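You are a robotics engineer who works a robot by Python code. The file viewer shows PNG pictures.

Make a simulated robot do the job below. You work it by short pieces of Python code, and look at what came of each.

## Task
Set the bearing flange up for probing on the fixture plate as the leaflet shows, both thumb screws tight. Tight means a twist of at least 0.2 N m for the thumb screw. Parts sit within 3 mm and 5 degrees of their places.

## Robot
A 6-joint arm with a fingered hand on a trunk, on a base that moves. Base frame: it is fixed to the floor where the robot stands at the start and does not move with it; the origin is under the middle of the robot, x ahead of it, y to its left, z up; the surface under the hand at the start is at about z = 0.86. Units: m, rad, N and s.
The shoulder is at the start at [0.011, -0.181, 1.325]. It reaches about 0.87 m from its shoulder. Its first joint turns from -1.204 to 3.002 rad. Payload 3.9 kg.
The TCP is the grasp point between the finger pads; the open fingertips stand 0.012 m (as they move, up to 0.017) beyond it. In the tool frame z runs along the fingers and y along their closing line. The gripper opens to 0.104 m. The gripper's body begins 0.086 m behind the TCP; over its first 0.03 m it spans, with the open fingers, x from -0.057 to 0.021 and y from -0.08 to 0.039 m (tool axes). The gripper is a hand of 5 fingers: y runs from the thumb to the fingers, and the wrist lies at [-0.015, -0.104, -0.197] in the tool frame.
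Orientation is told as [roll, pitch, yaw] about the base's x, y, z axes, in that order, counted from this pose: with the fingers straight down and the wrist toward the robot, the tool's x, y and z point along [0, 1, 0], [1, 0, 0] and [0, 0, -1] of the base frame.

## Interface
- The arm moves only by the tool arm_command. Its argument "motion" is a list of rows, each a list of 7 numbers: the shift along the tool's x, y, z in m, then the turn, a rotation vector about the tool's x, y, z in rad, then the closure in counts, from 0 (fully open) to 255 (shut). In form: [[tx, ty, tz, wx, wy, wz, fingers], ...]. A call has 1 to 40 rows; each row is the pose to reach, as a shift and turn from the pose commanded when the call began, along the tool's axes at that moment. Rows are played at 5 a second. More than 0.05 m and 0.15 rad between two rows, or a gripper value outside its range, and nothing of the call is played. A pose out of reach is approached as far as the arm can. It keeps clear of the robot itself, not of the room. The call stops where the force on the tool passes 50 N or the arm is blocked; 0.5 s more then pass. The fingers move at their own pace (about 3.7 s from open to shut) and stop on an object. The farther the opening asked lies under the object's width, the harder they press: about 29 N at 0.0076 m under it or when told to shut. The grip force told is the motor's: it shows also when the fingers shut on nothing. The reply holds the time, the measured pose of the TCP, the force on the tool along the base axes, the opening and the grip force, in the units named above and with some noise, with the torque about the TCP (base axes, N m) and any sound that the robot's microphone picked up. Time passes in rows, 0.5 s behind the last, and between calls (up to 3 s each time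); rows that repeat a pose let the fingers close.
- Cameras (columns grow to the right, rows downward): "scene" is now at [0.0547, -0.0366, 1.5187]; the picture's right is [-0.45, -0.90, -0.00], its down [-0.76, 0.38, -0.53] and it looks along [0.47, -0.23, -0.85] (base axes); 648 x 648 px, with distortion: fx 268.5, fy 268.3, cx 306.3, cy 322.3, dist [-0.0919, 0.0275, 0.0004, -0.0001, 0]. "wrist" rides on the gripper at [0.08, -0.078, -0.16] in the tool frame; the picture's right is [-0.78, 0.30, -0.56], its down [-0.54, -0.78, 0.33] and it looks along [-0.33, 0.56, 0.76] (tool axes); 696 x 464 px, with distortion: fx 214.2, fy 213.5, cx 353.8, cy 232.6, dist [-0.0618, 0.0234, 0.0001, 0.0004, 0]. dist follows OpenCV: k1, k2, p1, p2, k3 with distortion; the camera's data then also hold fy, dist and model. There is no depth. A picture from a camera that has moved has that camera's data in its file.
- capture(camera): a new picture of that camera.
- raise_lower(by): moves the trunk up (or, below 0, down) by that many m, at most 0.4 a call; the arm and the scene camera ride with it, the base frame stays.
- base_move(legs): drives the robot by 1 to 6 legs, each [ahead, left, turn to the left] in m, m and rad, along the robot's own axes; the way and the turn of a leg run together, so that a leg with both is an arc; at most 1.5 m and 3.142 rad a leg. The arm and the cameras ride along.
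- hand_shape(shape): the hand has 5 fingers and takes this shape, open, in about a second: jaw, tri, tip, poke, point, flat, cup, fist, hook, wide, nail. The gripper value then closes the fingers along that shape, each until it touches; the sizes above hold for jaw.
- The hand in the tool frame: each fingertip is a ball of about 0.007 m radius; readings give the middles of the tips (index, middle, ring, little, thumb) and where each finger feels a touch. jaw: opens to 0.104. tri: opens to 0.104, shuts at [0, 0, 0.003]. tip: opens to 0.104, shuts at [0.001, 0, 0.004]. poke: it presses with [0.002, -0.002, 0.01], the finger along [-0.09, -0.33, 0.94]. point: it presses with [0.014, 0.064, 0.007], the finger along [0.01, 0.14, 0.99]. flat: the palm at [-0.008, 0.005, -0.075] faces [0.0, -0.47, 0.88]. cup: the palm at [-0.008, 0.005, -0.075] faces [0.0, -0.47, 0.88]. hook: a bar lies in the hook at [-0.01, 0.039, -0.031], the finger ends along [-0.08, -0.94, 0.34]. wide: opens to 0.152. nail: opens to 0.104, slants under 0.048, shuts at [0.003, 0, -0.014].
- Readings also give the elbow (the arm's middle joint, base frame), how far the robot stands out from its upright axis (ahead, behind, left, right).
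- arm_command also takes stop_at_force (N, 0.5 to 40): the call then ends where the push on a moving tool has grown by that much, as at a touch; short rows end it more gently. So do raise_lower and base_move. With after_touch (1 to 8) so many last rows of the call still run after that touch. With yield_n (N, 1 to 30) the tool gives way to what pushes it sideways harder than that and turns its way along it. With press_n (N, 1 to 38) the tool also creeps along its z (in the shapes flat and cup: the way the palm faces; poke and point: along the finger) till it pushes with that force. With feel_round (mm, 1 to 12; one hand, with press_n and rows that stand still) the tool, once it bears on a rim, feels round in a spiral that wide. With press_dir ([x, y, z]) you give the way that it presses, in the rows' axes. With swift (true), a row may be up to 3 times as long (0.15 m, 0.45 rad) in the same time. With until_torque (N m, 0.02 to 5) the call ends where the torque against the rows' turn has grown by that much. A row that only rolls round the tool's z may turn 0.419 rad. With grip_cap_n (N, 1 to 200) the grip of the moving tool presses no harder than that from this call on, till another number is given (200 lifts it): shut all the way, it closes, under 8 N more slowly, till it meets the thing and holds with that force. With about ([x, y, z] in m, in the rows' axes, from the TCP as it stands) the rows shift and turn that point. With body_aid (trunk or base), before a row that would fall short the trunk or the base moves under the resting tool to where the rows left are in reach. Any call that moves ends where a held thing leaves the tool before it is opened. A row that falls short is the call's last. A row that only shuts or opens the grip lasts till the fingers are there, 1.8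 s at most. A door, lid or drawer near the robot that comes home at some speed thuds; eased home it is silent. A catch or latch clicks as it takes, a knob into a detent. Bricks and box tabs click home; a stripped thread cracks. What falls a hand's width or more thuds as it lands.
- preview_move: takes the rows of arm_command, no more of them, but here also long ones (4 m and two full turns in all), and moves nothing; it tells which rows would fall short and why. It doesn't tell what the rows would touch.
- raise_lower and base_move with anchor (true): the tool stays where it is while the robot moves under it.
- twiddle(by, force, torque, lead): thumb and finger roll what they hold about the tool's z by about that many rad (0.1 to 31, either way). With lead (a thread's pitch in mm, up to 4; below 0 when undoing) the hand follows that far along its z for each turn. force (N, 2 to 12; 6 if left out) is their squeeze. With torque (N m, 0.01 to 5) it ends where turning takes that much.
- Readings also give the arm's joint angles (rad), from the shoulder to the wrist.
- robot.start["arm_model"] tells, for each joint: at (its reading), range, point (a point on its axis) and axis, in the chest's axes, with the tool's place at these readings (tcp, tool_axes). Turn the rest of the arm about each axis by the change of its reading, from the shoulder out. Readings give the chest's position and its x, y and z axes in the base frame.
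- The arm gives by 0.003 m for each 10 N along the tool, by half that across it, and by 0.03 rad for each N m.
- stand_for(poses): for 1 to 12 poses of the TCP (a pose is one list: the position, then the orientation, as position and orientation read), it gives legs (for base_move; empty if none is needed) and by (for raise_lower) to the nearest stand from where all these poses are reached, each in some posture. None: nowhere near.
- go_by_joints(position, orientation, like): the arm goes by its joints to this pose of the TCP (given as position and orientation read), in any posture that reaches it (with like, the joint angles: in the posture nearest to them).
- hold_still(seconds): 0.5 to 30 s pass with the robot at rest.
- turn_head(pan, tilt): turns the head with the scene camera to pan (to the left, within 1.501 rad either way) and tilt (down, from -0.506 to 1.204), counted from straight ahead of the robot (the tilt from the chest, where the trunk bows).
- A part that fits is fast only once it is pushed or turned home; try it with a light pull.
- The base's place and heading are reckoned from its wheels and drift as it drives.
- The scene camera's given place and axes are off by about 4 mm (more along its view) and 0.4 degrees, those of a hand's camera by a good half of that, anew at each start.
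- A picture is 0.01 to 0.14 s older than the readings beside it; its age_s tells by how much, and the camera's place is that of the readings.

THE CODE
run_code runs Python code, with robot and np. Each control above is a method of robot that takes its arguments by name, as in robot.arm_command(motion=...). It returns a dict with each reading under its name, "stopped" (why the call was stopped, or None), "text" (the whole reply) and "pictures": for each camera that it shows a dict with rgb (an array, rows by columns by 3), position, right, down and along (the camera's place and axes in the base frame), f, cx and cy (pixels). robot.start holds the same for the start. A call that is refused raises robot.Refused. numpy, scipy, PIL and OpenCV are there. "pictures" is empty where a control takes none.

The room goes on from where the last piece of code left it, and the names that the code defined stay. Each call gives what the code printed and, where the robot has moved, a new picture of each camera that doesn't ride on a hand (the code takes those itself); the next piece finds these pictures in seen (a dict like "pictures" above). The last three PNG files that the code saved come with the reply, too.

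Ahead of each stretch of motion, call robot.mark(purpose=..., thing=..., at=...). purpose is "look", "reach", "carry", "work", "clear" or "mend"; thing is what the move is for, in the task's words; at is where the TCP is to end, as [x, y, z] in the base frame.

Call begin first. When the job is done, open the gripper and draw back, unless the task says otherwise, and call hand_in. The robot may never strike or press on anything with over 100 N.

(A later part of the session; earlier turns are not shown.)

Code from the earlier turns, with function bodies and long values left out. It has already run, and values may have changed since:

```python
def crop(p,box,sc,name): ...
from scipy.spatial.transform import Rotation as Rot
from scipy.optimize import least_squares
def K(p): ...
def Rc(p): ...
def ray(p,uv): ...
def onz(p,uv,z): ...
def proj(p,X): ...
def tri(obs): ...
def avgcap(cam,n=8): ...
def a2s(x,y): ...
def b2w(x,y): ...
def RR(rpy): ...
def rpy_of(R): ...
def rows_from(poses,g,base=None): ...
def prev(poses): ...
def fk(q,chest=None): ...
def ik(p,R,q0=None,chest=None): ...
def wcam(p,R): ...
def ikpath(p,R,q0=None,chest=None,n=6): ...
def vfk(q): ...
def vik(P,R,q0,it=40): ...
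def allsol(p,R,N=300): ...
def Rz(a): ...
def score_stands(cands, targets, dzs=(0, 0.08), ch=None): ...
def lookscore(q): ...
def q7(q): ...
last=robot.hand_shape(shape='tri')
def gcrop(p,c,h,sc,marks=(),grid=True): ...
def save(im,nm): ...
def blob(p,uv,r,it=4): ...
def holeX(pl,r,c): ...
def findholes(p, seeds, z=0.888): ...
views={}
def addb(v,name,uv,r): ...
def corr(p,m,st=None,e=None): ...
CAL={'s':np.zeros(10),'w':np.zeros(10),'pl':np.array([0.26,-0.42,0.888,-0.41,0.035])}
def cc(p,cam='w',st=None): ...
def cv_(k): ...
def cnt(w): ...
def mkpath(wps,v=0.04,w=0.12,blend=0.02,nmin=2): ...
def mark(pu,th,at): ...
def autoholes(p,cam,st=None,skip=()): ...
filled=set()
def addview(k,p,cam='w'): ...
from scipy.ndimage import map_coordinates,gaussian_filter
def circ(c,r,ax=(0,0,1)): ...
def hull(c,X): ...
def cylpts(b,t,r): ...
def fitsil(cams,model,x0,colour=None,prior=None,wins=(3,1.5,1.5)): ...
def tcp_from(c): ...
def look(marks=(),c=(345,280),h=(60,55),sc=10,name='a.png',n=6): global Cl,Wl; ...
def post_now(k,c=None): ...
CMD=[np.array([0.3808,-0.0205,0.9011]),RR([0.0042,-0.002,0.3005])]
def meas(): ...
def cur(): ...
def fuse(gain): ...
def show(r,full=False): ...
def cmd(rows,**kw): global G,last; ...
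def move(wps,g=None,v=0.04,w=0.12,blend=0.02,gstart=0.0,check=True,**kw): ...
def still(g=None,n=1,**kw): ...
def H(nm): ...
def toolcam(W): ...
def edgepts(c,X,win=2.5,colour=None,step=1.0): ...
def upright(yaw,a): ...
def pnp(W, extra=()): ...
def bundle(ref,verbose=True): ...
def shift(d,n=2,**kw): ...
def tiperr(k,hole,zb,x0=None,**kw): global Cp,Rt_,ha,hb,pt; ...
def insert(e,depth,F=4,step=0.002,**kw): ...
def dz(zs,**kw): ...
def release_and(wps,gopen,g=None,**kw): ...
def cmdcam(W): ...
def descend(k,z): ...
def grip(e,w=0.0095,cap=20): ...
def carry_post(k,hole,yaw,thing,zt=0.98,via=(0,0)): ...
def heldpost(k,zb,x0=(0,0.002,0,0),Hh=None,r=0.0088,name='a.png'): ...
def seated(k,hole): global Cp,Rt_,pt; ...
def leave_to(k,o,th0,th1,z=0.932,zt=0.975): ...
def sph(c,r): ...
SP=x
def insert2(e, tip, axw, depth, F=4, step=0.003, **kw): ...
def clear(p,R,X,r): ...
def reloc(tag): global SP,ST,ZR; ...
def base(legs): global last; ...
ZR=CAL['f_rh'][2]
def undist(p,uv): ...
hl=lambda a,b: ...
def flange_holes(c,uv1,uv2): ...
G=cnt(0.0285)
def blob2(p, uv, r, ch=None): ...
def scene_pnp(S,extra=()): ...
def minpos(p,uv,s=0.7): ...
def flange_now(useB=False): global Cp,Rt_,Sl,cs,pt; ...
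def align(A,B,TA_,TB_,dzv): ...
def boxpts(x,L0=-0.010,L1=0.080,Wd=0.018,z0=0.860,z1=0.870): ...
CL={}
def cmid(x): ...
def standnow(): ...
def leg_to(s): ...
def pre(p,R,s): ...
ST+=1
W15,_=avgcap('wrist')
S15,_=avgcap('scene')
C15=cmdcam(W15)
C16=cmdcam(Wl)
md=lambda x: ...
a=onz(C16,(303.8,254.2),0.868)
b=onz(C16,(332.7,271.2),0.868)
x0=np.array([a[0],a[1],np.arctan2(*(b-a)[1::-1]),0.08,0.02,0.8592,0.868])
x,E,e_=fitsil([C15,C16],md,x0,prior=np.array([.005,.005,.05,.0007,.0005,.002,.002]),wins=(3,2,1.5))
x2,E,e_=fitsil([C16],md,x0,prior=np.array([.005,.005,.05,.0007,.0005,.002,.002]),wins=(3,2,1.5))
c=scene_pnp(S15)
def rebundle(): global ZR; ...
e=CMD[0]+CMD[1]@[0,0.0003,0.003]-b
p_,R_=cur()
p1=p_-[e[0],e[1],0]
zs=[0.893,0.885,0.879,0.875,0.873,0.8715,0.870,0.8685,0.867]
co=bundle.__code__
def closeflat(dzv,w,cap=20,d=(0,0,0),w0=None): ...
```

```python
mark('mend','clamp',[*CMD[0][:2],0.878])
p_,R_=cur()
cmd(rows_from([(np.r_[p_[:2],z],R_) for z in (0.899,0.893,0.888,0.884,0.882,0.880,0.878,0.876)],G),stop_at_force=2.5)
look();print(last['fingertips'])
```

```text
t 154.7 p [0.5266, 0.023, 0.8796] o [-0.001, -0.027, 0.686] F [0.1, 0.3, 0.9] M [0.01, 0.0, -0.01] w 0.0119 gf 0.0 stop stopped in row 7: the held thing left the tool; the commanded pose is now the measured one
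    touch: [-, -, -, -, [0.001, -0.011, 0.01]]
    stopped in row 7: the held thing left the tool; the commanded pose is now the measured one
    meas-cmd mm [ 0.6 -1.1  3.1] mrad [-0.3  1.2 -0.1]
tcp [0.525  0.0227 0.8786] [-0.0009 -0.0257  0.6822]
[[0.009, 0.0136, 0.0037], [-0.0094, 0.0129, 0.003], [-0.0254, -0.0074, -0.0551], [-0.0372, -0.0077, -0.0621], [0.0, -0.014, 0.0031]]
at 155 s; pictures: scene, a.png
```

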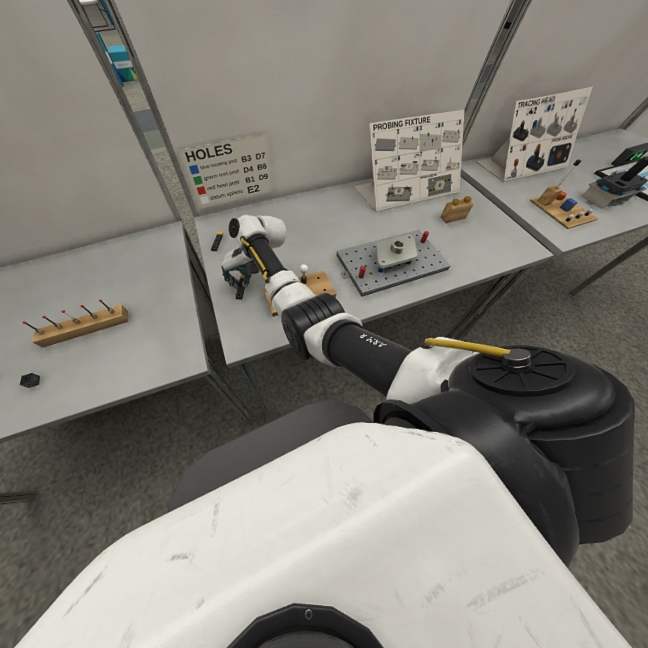

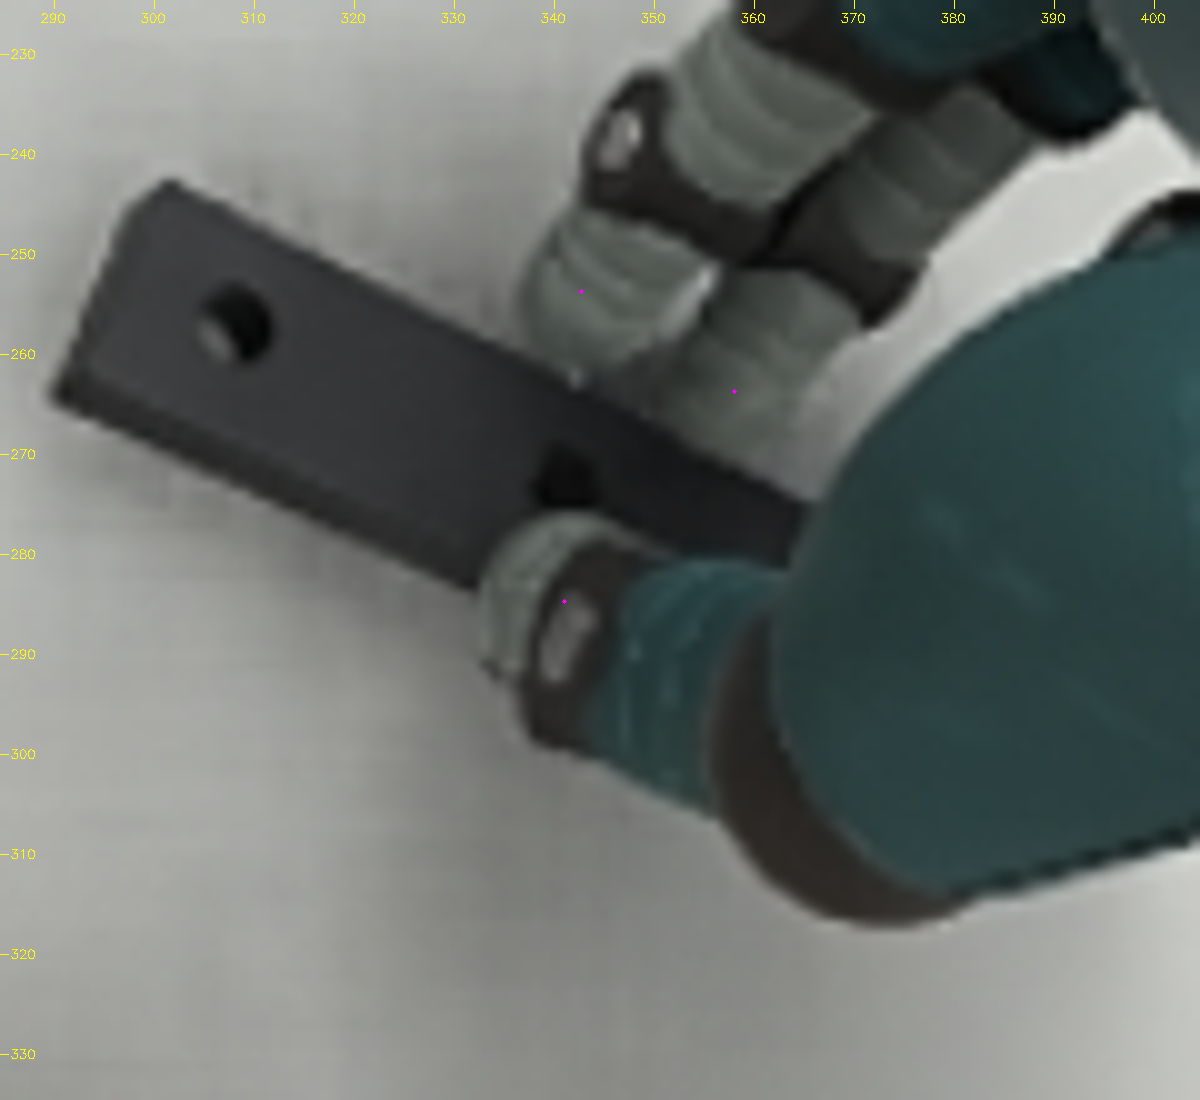

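```python
C=cmdcam(Wl);a=onz(C,blob2(Wl,(308.2,257),5)[0],0.8686);b=onz(C,(341.3,273),0.8686);angN=np.arctan2(*(b-a)[1::-1]);print(a,b,angN)
oN=[0,0,angN+np.pi/2]
move([(np.r_[b[:2],0.895],oN)],v=0.02)
last=robot.hand_shape(shape='nail');G=0;show(last);print(last['fingertips'])
look(name='b.png',c=(345,280),h=(80,80),sc=7)
cmd([[0,0,0,0,0,0,cnt(0.031)]]*2);print(last['fingertips'])
look()
```

```text
[0.5013 0.0482 0.8686] [0.5252 0.0226 0.8686] -0.8186656725874047
t 155.6 p [0.525, 0.0215, 0.8967] o [-0.001, -0.003, 0.753] F [0.2, -0.1, -0.1] M [-0.02, -0.02, -0.03] w 0.0119 gf 0.1 stop None
    meas-cmd mm [ 0.1 -0.4  1.2] mrad [-0.1 -2.   0.2]
t 156.5 p [0.5253, 0.0217, 0.8968] o [-0.001, -0.003, 0.753] F [-0.4, -0.5, -0.3] M [0.01, 0.0, -0.01] w 0.0975 gf 0.0 stop None
[[0.0007, 0.0576, 0.003], [-0.0086, -0.0055, -0.0432], [-0.0254, -0.0074, -0.0551], [-0.0372, -0.0077, -0.0621], [0.0005, -0.0588, 0.0021]]
tcp [0.5258 0.0232 0.8958] [-0.002  -0.0008  0.7513]
t 158.6 p [0.5252, 0.0217, 0.8967] o [-0.001, -0.003, 0.753] F [0.6, 0.4, -0.9] M [0.0, 0.01, 0.03] w 0.0307 gf 0.0 stop None
    mean force: [-0.03, -0.07, -0.04]
    meas-cmd mm [ 0.3 -0.1  0.9] mrad [ 0.1 -1.8 -0. ]
[[0.0021, 0.0228, -0.0136], [-0.0085, -0.0035, -0.0476], [-0.0254, -0.0074, -0.0551], [-0.0354, -0.0091, -0.0613], [0.0017, -0.0236, -0.0145]]
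tcp [0.5258 0.0232 0.8958] [-0.0021 -0.0005  0.7513]
at 159 s; pictures: scene, b.png, a.png
```

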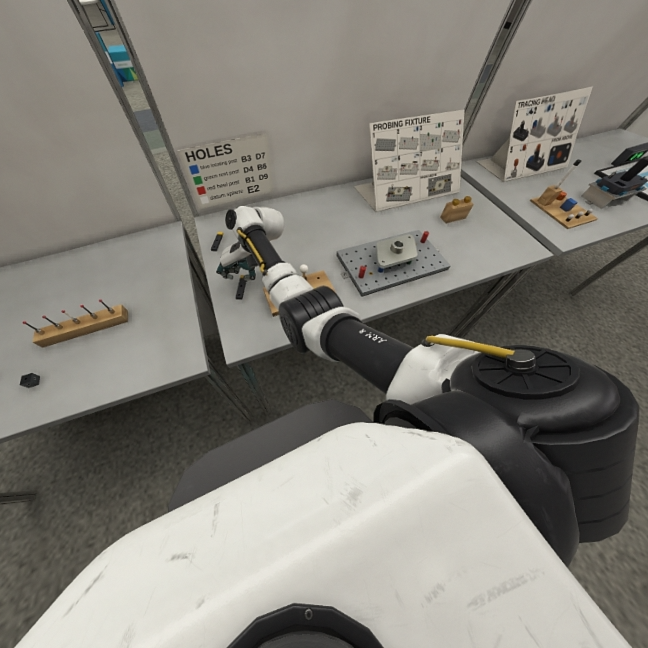

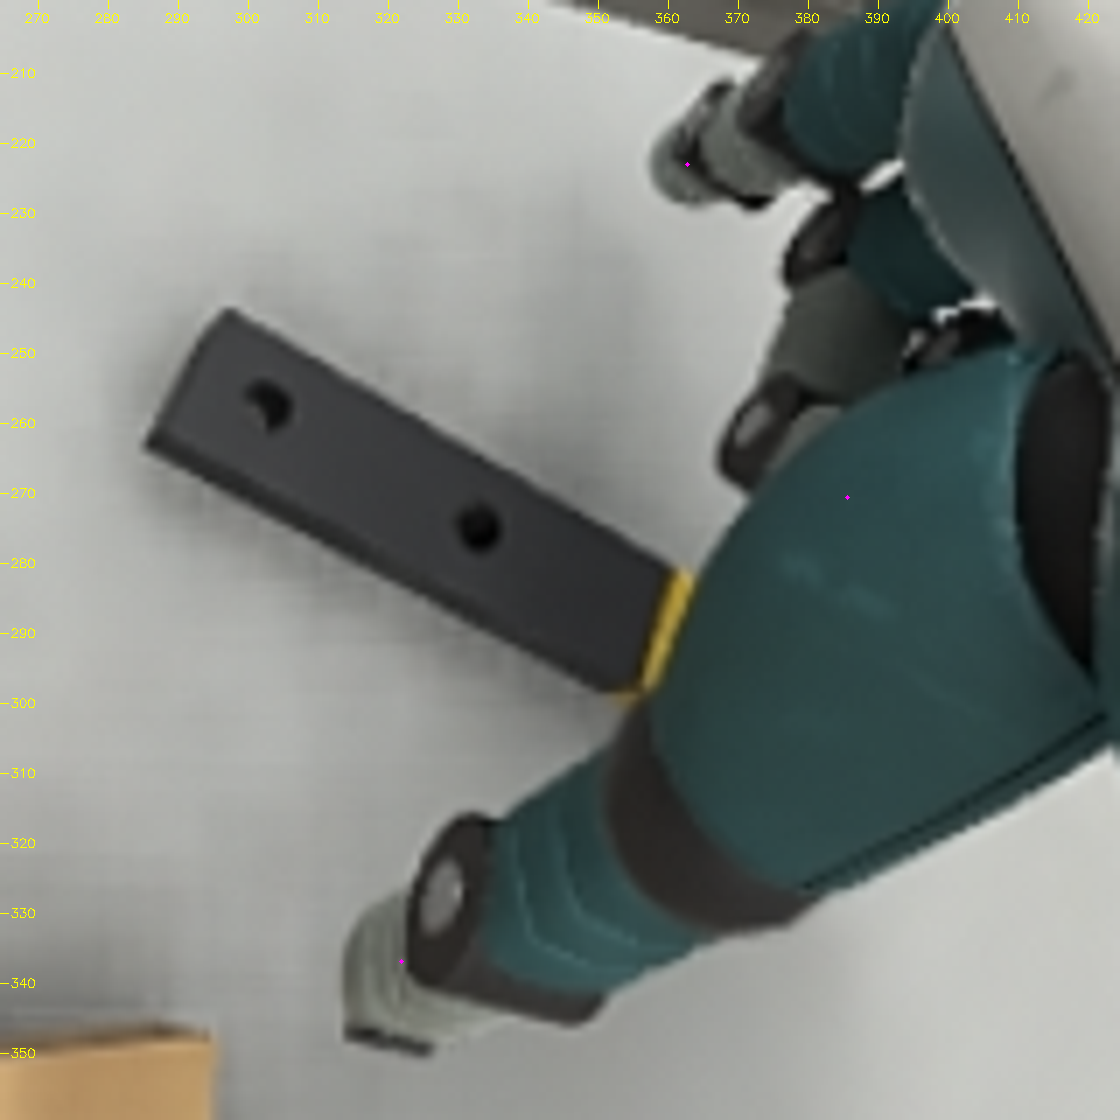

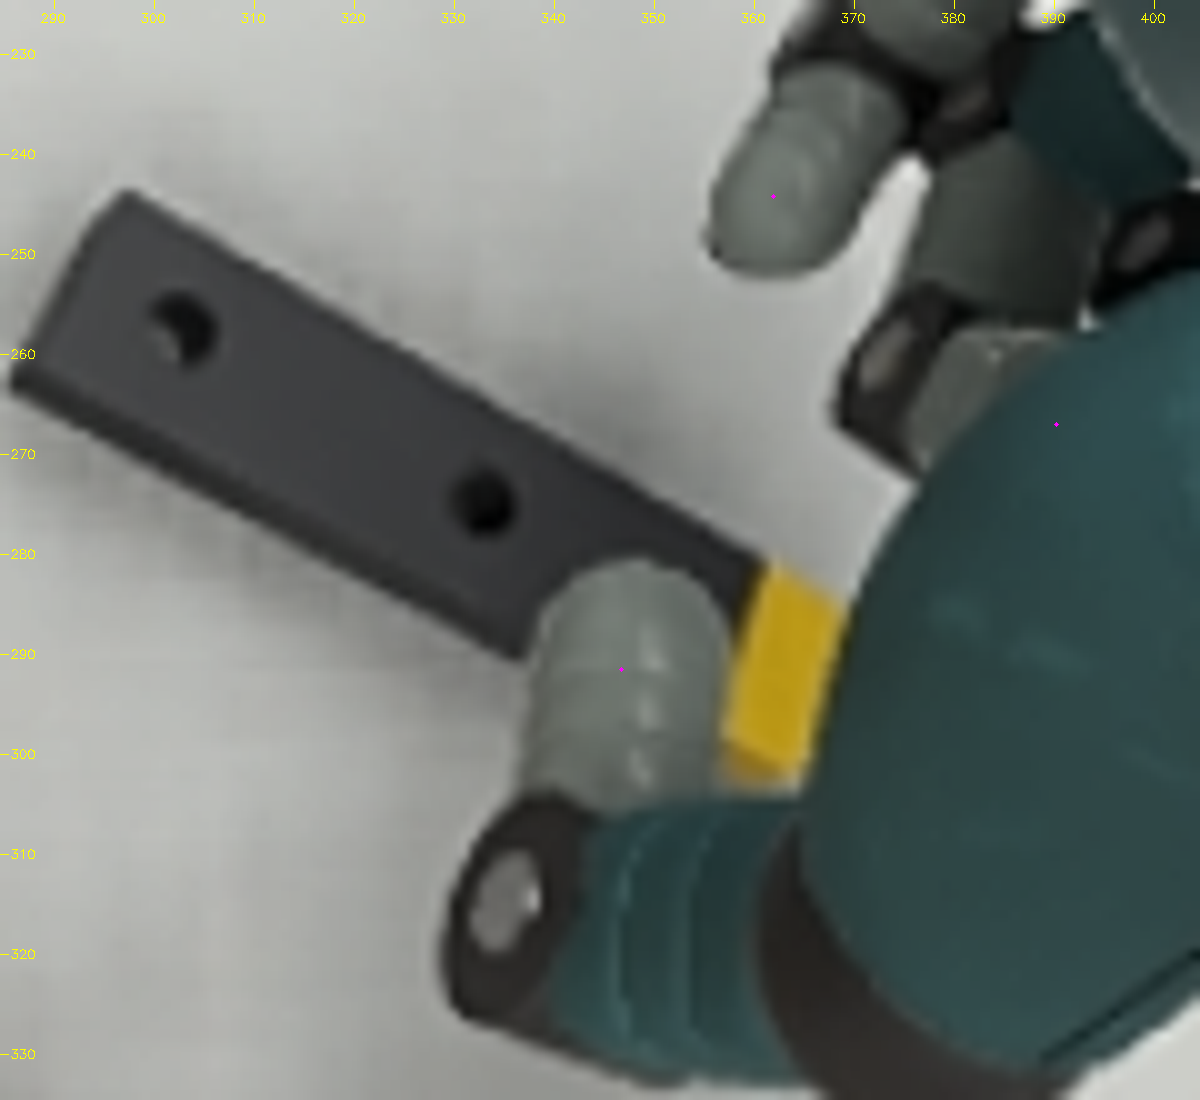

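```python
ZT=0.8603
def clampfit(C,x0,z0=ZT):
    md=lambda x:boxpts(x,-0.011,0.08,0.02,z0,z0+0.0083)
    x,E,e_=fitsil([C],md,x0[:3],wins=(3,2,1.5));print('clamp',x,len(E[0]),e_);return x
x=clampfit(cmdcam(Wl),[a[0],a[1],angN]);b=cmid(x);NO=np.array([0.002,-0.0003,-0.012])
p_,R_=cur();p1=b-R_@NO
move([(np.r_[p1[:2],0.88],R_),(np.r_[p1[:2],0.861],R_)],v=0.015,blend=0.004)
cmd([[0,0,0,0,0,0,G]]*5,press_n=3);print(last['fingertips'])
look(name='b.png');WC0=Wl;CC0=cur();x=clampfit(cmdcam(Wl),x);print(CMD[1].T@(cmid(x)-CMD[0]))
```

```text
clamp [ 0.5007  0.0484 -0.8048] 196 0.11976301624595939
t 160.0 p [0.5266, 0.0228, 0.8611] o [0.001, -0.003, 0.753] F [0.1, 0.0, -0.8] M [-0.02, -0.02, 0.01] w 0.0311 gf 0.0 stop None
    meas-cmd mm [-0.2  0.1  0.2] mrad [ 1.7  1.1 -0.8]
t 161.2 p [0.5265, 0.0227, 0.8558] o [-0.001, -0.003, 0.753] F [0.0, -0.2, -0.4] M [-0.01, 0.0, -0.02] w 0.0311 gf 0.0 stop None
    mean force: [-0.01, 0.0, -0.15]
    meas-cmd mm [ 0.1  1.2 -5.3] mrad [-0.2 -0.3 -1. ]
[[0.0018, 0.0228, -0.014], [-0.0085, -0.0035, -0.0476], [-0.0254, -0.0074, -0.0551], [-0.0358, -0.0083, -0.0618], [0.0017, -0.0236, -0.0145]]
tcp [0.5267 0.0236 0.8556] [0.     0.0011 0.749 ]
clamp [ 0.5007  0.0491 -0.8074] 157 0.19099240920945704
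[ 0.0016 -0.0008 -0.0143]
at 161 s; pictures: scene, b.png
```

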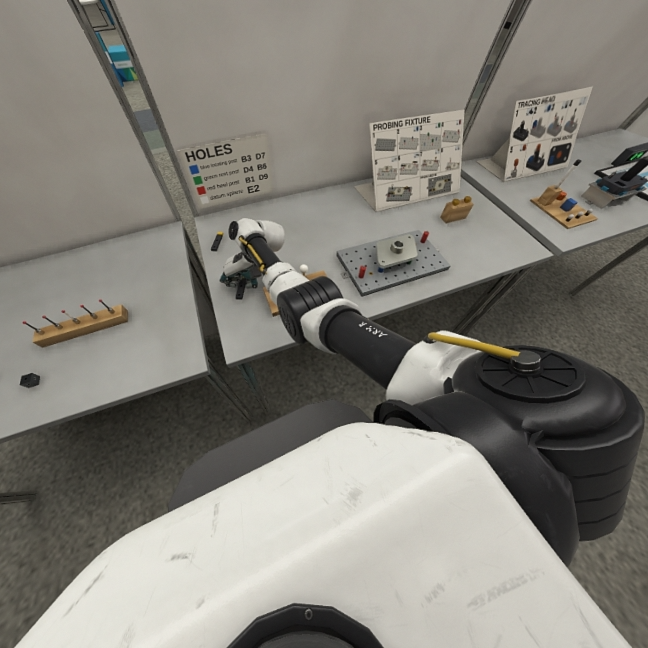

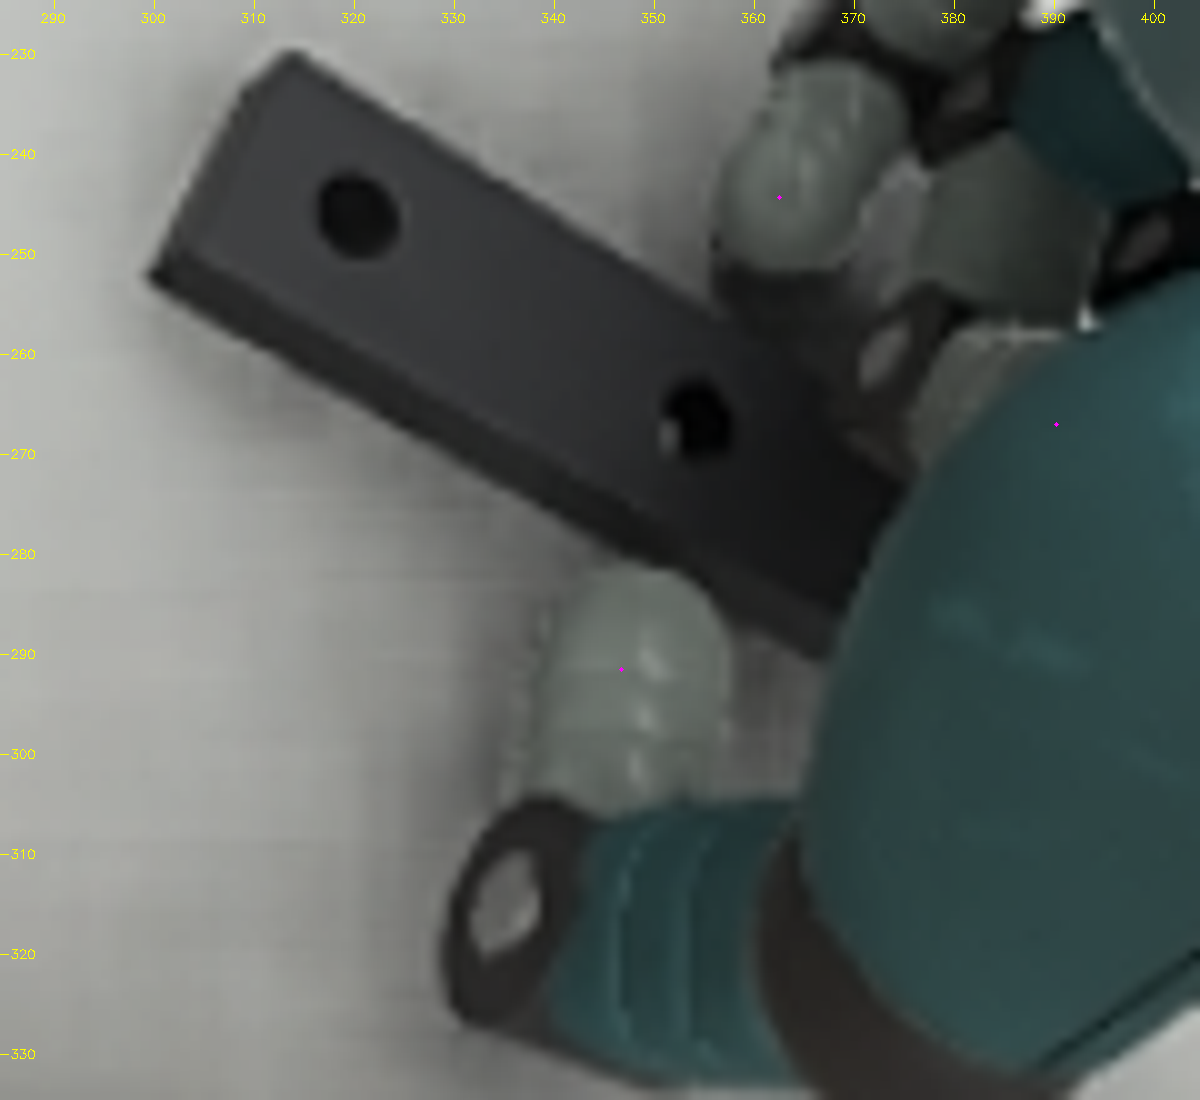

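```python
cmd([[0,0,0,0,0,0,G]]*7,press_n=3);print(last['fingertips'])
assert last['mean force'][2]>1
cmd([[0,0,0,0,0,0,255]]*3,press_n=3,grip_cap_n=5);print(last['fingertips'])
look(c=(350,270),h=(60,50));WC1=Wl;CC1=cur()
```

```text
t 162.8 p [0.5273, 0.0229, 0.8528] o [-0.004, -0.004, 0.751] F [0.3, 0.2, 4.2] M [0.06, -0.03, 0.0] w 0.0308 gf 0.0 stop None
    mean force: [0.15, 0.31, 1.97]
    touch: [[0.006, 0.018, -0.0061], -, -, -, [0.0017, -0.0228, -0.007]]
    meas-cmd mm [ 0.8 -1.  -3.3] mrad [-0.5 -3.4 -1.5]
[[0.0028, 0.0224, -0.0142], [-0.0085, -0.0035, -0.0476], [-0.0254, -0.0074, -0.0551], [-0.0358, -0.0083, -0.0618], [0.0017, -0.0236, -0.0145]]
t 164.8 p [0.5273, 0.0226, 0.8529] o [-0.004, -0.004, 0.751] F [-0.3, 0.3, 3.8] M [0.08, -0.02, 0.02] w 0.015 gf 5.1 stop None
    mean force: [0.32, -0.04, 3.52]
    touch: [[0.0028, 0.0113, -0.0101], -, -, -, [0.0024, -0.0107, -0.0131]]
    meas-cmd mm [ 0.  -0.3  0.1] mrad [-0.1 -0.   0. ]
[[0.0031, 0.0135, -0.014], [-0.0098, -0.0029, -0.0562], [-0.0252, -0.0067, -0.0635], [-0.0355, -0.0067, -0.068], [0.0027, -0.0167, -0.0153]]
tcp [0.5274 0.0211 0.8521] [-0.0026 -0.002   0.7481]
at 165 s; pictures: scene, a.png
```

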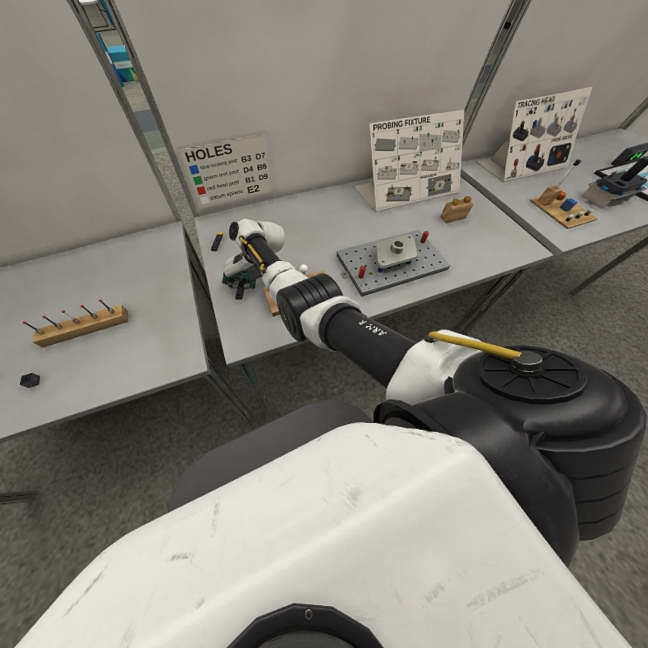

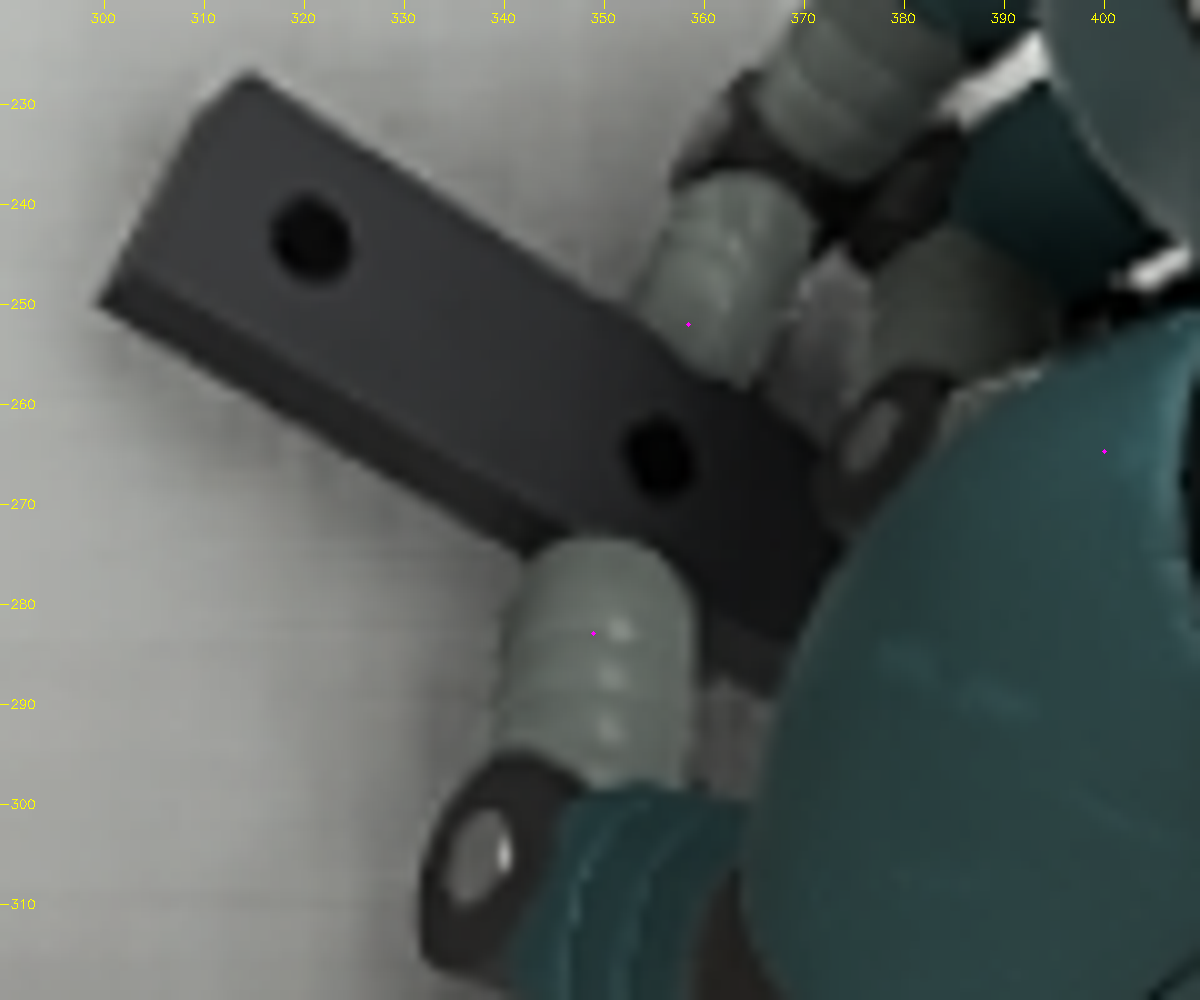

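```python
mark('carry','clamp',H('B2')+[0,0,0.033])
dz([0.004,0.010,0.018,0.026])
look(c=(350,270),h=(60,50));print(last['fingertips'])
```

```text
t 166.1 p [0.527, 0.0241, 0.8768] o [0.0, -0.001, 0.751] F [-0.8, 0.7, -0.8] M [0.02, -0.04, 0.0] w 0.0145 gf 4.5 stop None
    touch: [[0.0025, 0.0083, -0.0123], -, -, -, [0.002, -0.0109, -0.013]]
    meas-cmd mm [-0.6  1.3 -1.8] mrad [0.6 3.8 1.2]
tcp [0.5266 0.0221 0.8765] [-0.0006 -0.0003  0.7505]
[[0.0029, 0.014, -0.0122], [-0.009, -0.0035, -0.0578], [-0.0252, -0.0061, -0.0637], [-0.0376, -0.006, -0.0694], [0.0034, -0.0158, -0.0148]]
at 166 s; pictures: scene, a.png
```

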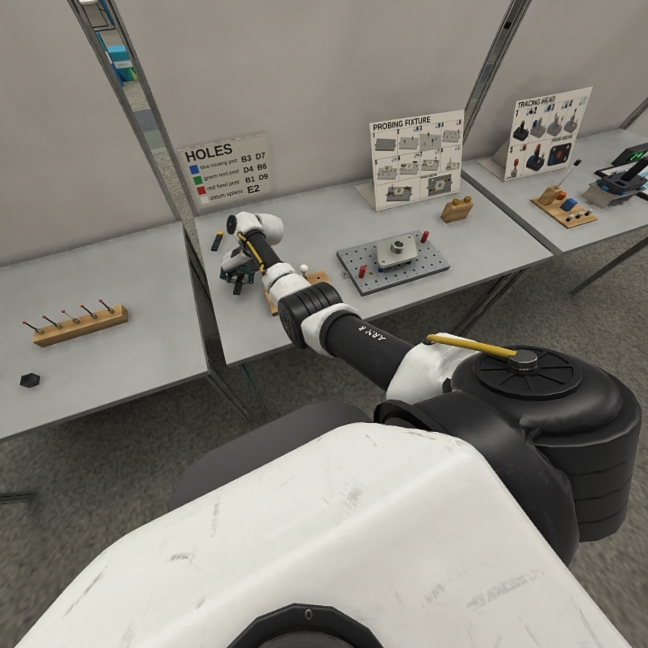

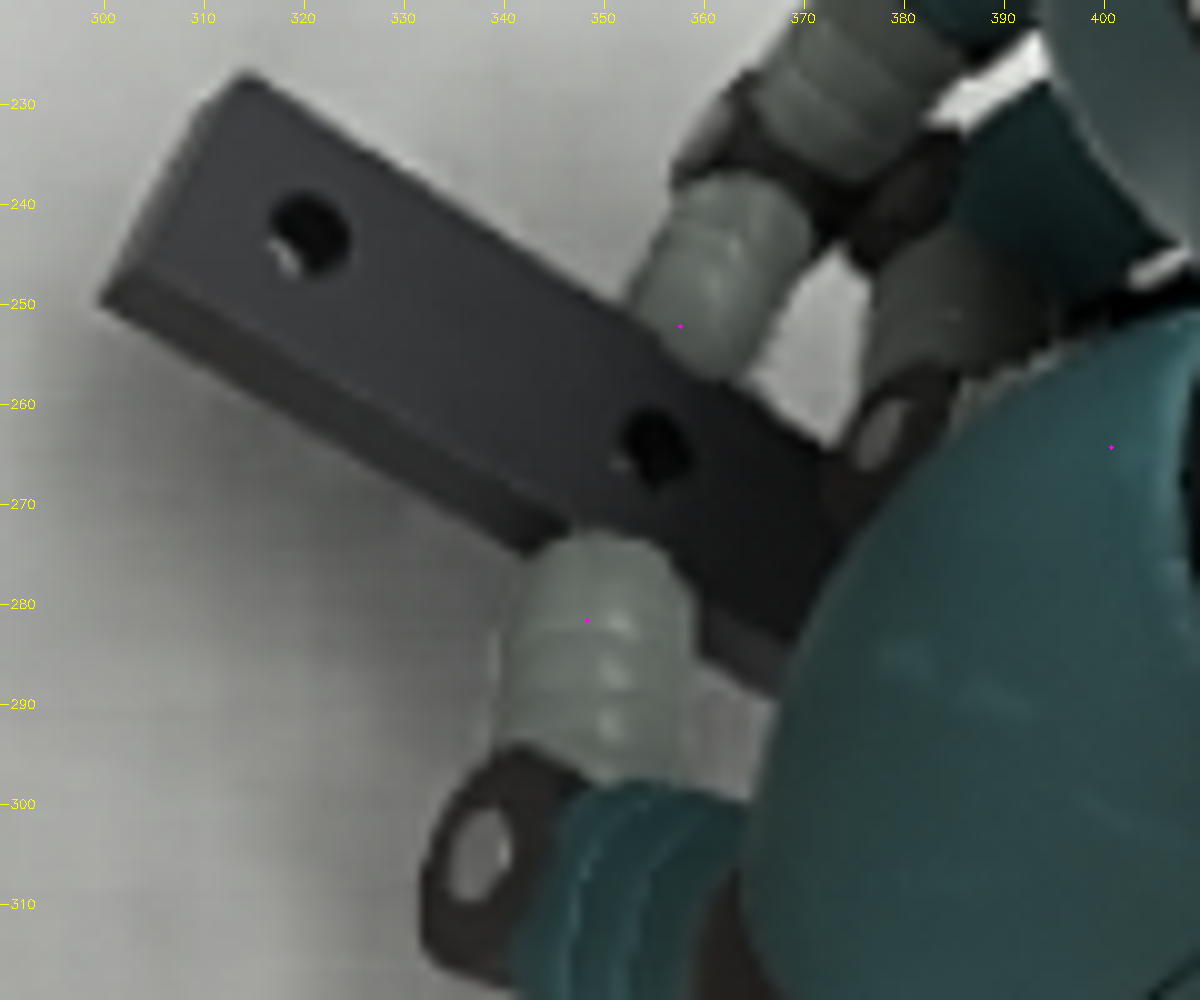

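```python
def reloc2(vs):
    pl0=CAL['pl'].copy()
    def f(x):
        pl=np.r_[x[0],x[1],pl0[2],x[2],pl0[4]];r=[]
        for c,h in vs:
            rc=np.array(list(h));X=holeX(pl,rc[:,0],rc[:,1]);r.append(((proj(c,X)-np.array(list(h.values())))*np.linalg.norm(X.mean(0)-c['position'])/len(h)**.5).ravel())
        return np.concatenate(r)
    r=least_squares(f,pl0[[0,1,3]]);pl1=np.r_[r.x[0],r.x[1],pl0[2],r.x[2],pl0[4]];CAL['pl']=pl1;print('plate change',pl1-pl0)
    tr=lambda X:Rz(pl1[3]-pl0[3])@(np.array(X)-pl0[:3])+pl1[:3]
    SP[:3]=tr(SP[:3])
    for k in CL: CL[k][:2]=tr([*CL[k][:2],0.87])[:2];CL[k][2]+=pl1[3]-pl0[3]
    for k in EX: EX[k]=tr(EX[k])
EX={};PLREF=CAL['pl'].copy()
reloc2([(cc(S15,'s'),views['S15']['h'])])
TCL=0.0083
BOX=np.array([[l,w,z] for z in(0,-TCL) for l in np.linspace(-0.046,0.045,8) for w in(-0.01,0.01)])
def cpose(x,R0_): return x[:3],R0_@Rot.from_rotvec(x[3:]).as_matrix()
def fitclamp(c,p0,R0_,sig,holes=(0,1),ring=True):
    # clamp frame: origin at the top of the middle hole, x toward the toe, z up
    x0=np.r_[p0,0,0,0];x=x0.copy()
    def md(x): p,R=cpose(x,R0_);return BOX@R.T+p
    def hp(x): p,R=cpose(x,R0_);return np.array([p-0.035*R[:,0],p])
    for w in(3,1.5,1.2):
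        E=edgepts(c,md(x),w,lambda q:(q.max()<85 and q.max()-q.min()<14) or (q[0]>q[2]*2));U=[blob2(c,proj(c,hp(x)[i]),4.8)[0] for i in holes]
        def res(x):
            eq=hull(c,md(x))[1];return np.r_[(E@eq[:,:2].T+eq[:,2]).max(1)/0.5,np.ravel([(proj(c,hp(x)[i])-u)/0.25 for i,u in zip(holes,U)]),(x-x0)/sig]
        r=least_squares(res,x,loss='soft_l1',x_scale=[.001]*3+[.02]*3);x=r.x
    print('clampfit',x,len(E),'holes res',np.round([proj(c,hp(x)[i])-u for i,u in zip(holes,U)],2).tolist(),'edge',np.sqrt(np.median(r.fun[:len(E)]**2)).round(2)*0.5)
    return cpose(x,R0_)+(np.r_[md(x),hp(x)],)
Rc0=np.array([[-1,0,0],[0,1,0],[0,0,-1.]]).T
cp,cR,P=fitclamp(toolcam(WC1),[0.002,-0.001,-0.016],Rc0,np.array([.003,.003,.0004,.003,.003,.05]))
cp,cR,P=fitclamp(toolcam(Wl),cp,cR,np.array([.001,.001,.0004,.1,.03,.05]))
save(gcrop(Wl,(345,260),(50,40),13,[proj(toolcam(Wl),P)]),'a.png')
def clamp_target(mid,toe_dir,h):
    Rw=Rz(toe_dir);R=Rw@cR.T;return mid+[0,0,0.040+TCL+h]-R@cp,R
pT,RT=clamp_target(H('B2'),CAL['pl'][3]-np.pi/2,0.016);print(pT,rpy_of(RT))
p_,R_=cur();wps=[(np.r_[p_[:2]+[-0.005,-0.01],0.975],R_),(np.r_[pT[:2],0.975],RT),(pT,RT)]
print(robot.preview_move(motion=rows_from(mkpath(wps)+[(pT-[0,0,0.018],RT)],G))['text'])
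```

```text
plate change [0.0064 0.0039 0.     0.0075 0.    ]
clampfit [ 0.0032 -0.0013 -0.0172  0.0001  0.0004  0.0016] 120 holes res [[-0.08, 0.23], [-0.03, 0.25]] edge 0.105
clampfit [ 0.0033 -0.001  -0.0172 -0.0264  0.0011  0.002 ] 139 holes res [[-0.19, 0.82], [0.26, 0.94]] edge 0.085
[ 0.2752 -0.3047  0.9267] [-0.0015 -0.0263 -0.4013]
every row is in reach
fingertips at the last pose, as now bent (base frame): [[0.289, -0.307, 0.922], [0.268, -0.311, 0.966], [0.259, -0.325, 0.973], [0.254, -0.336, 0.978], [0.262, -0.296, 0.923]]
at 166 s; pictures: scene, a.png
```

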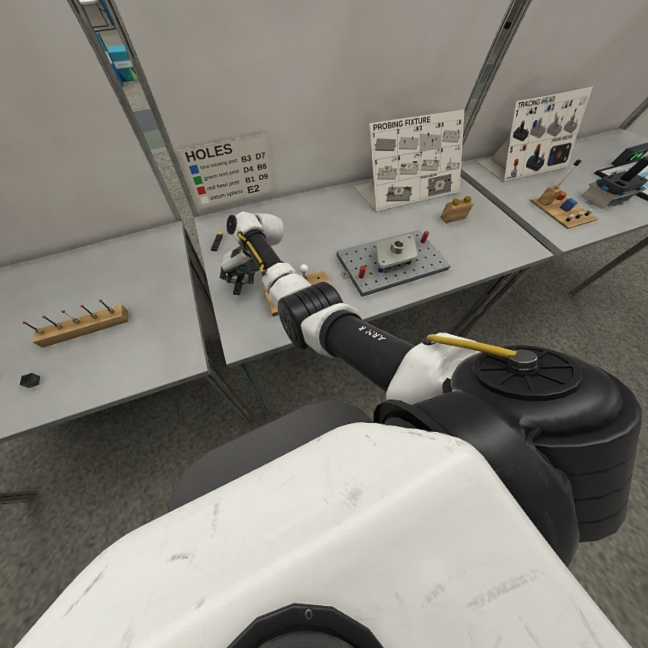

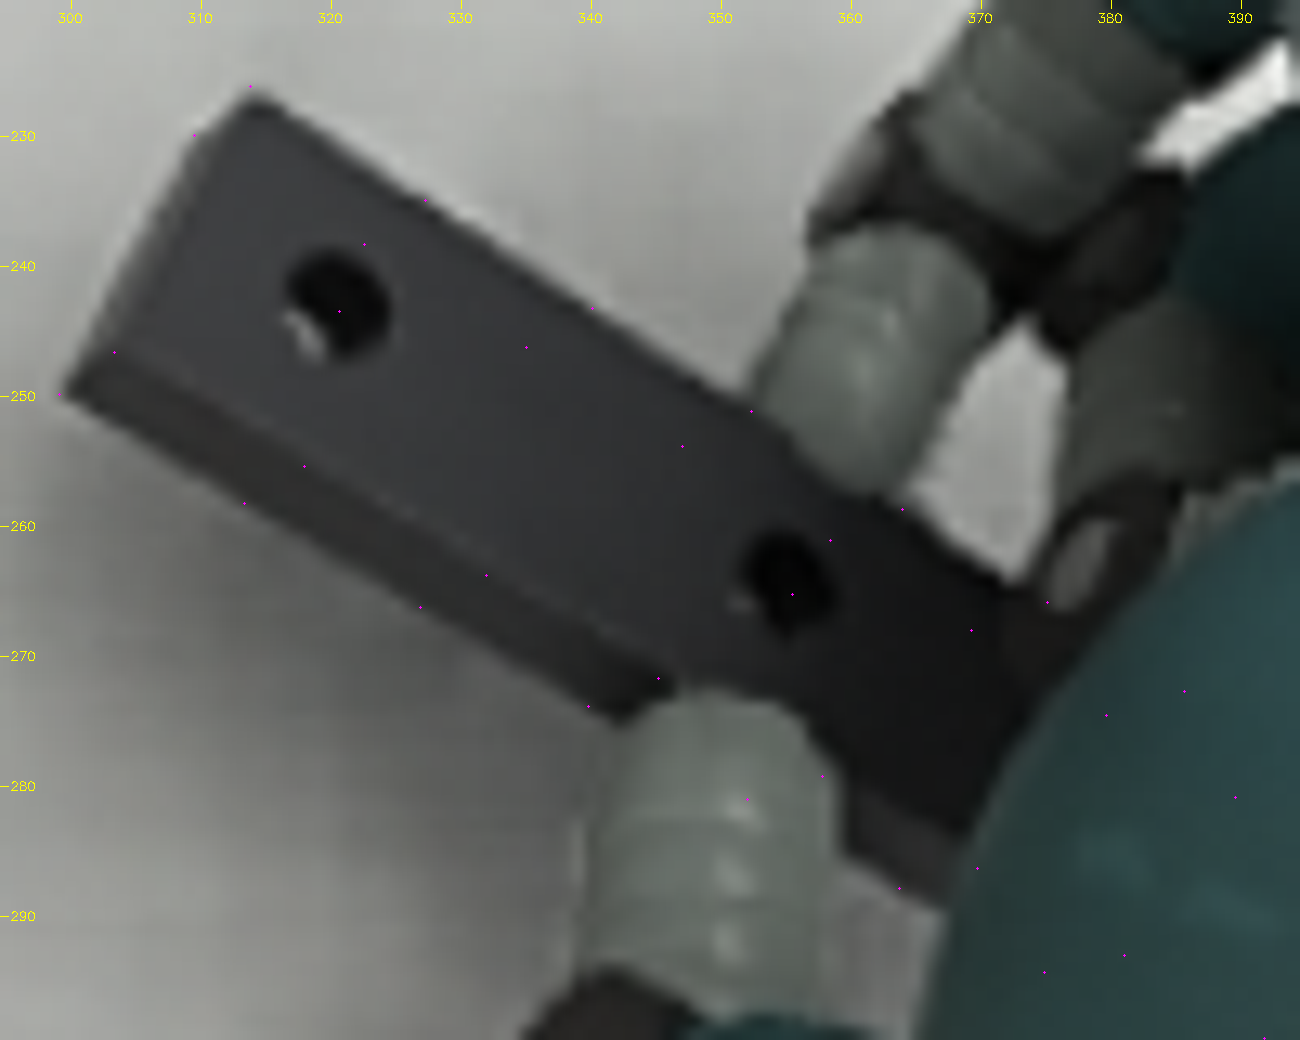

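```python
def line_edges(c,A,B,n=30,win=2.0):
    out=[];g0=c['rgbf'].mean(2)
    for t in np.linspace(0,1,n):
        X=A+(B-A)*t;P=proj(c,X);d=proj(c,X+(B-A)*0.01)-P;d/=np.linalg.norm(d);nr=np.array([d[1],-d[0]]);s=np.arange(-win-1,win+1.01,0.125);Q=P+s[:,None]*nr
        y=np.mean([map_coordinates(g0,[Q[:,1]+k*d[1],Q[:,0]+k*d[0]],order=1) for k in(-1.5,-.5,.5,1.5)],0);g=np.abs(gaussian_filter(y,4,order=1));g[:8]=0;g[-8:]=0;j=g.argmax()
        if 8<j<len(s)-9: out.append(s[j])
    return np.median(out),len(out)
c1=toolcam(WC1)
for T_ in (0.008,0.009,0.010):
    TCL=T_;BOX=np.array([[l,w,z] for z in(0,-TCL) for l in np.linspace(-0.046,0.045,8) for w in(-0.01,0.01)])
    p,R,P=fitclamp(c1,[0.002,-0.001,-0.0075-T_],Rc0,np.array([.003,.003,.0004,.003,.003,.05]))
    print(T_,line_edges(c1,p+R@[-0.044,-0.01,0],p+R@[-0.008,-0.01,0],win=1.5))
move(wps,v=0.035,w=0.1)
look(c=(335,265),h=(110,90),sc=6)
```

```text
clampfit [ 0.0034 -0.0016 -0.0177  0.0002  0.0007  0.0013] 119 holes res [[-0.11, 0.29], [0.07, 0.4]] edge 0.12
0.008 (np.float64(0.625), 30)
clampfit [ 0.0029 -0.0007 -0.0165 -0.0001 -0.0003  0.0011] 120 holes res [[0.07, 0.12], [-0.07, 0.03]] edge 0.07
0.009 (np.float64(0.25), 30)
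clampfit [ 0.0024  0.0002 -0.015   0.0001 -0.0012  0.0006] 121 holes res [[0.23, -0.05], [-0.25, -0.33]] edge 0.105
0.01 (np.float64(-0.125), 30)
t 170.4 p [0.2749, -0.3055, 0.9275] o [0.001, -0.021, -0.392] F [-0.5, -0.5, -0.7] M [-0.02, 0.03, 0.0] w 0.015 gf 5.1 stop None
    touch: [[0.0024, 0.0088, -0.0111], -, -, -, [0.0015, -0.0098, -0.014]]
    meas-cmd mm [-0.4 -1.5 -0.1] mrad [3.3 4.4 7.4]
tcp [ 0.2747 -0.307   0.9257] [-0.0013 -0.021  -0.396 ]
at 170 s; pictures: scene, a.png
```

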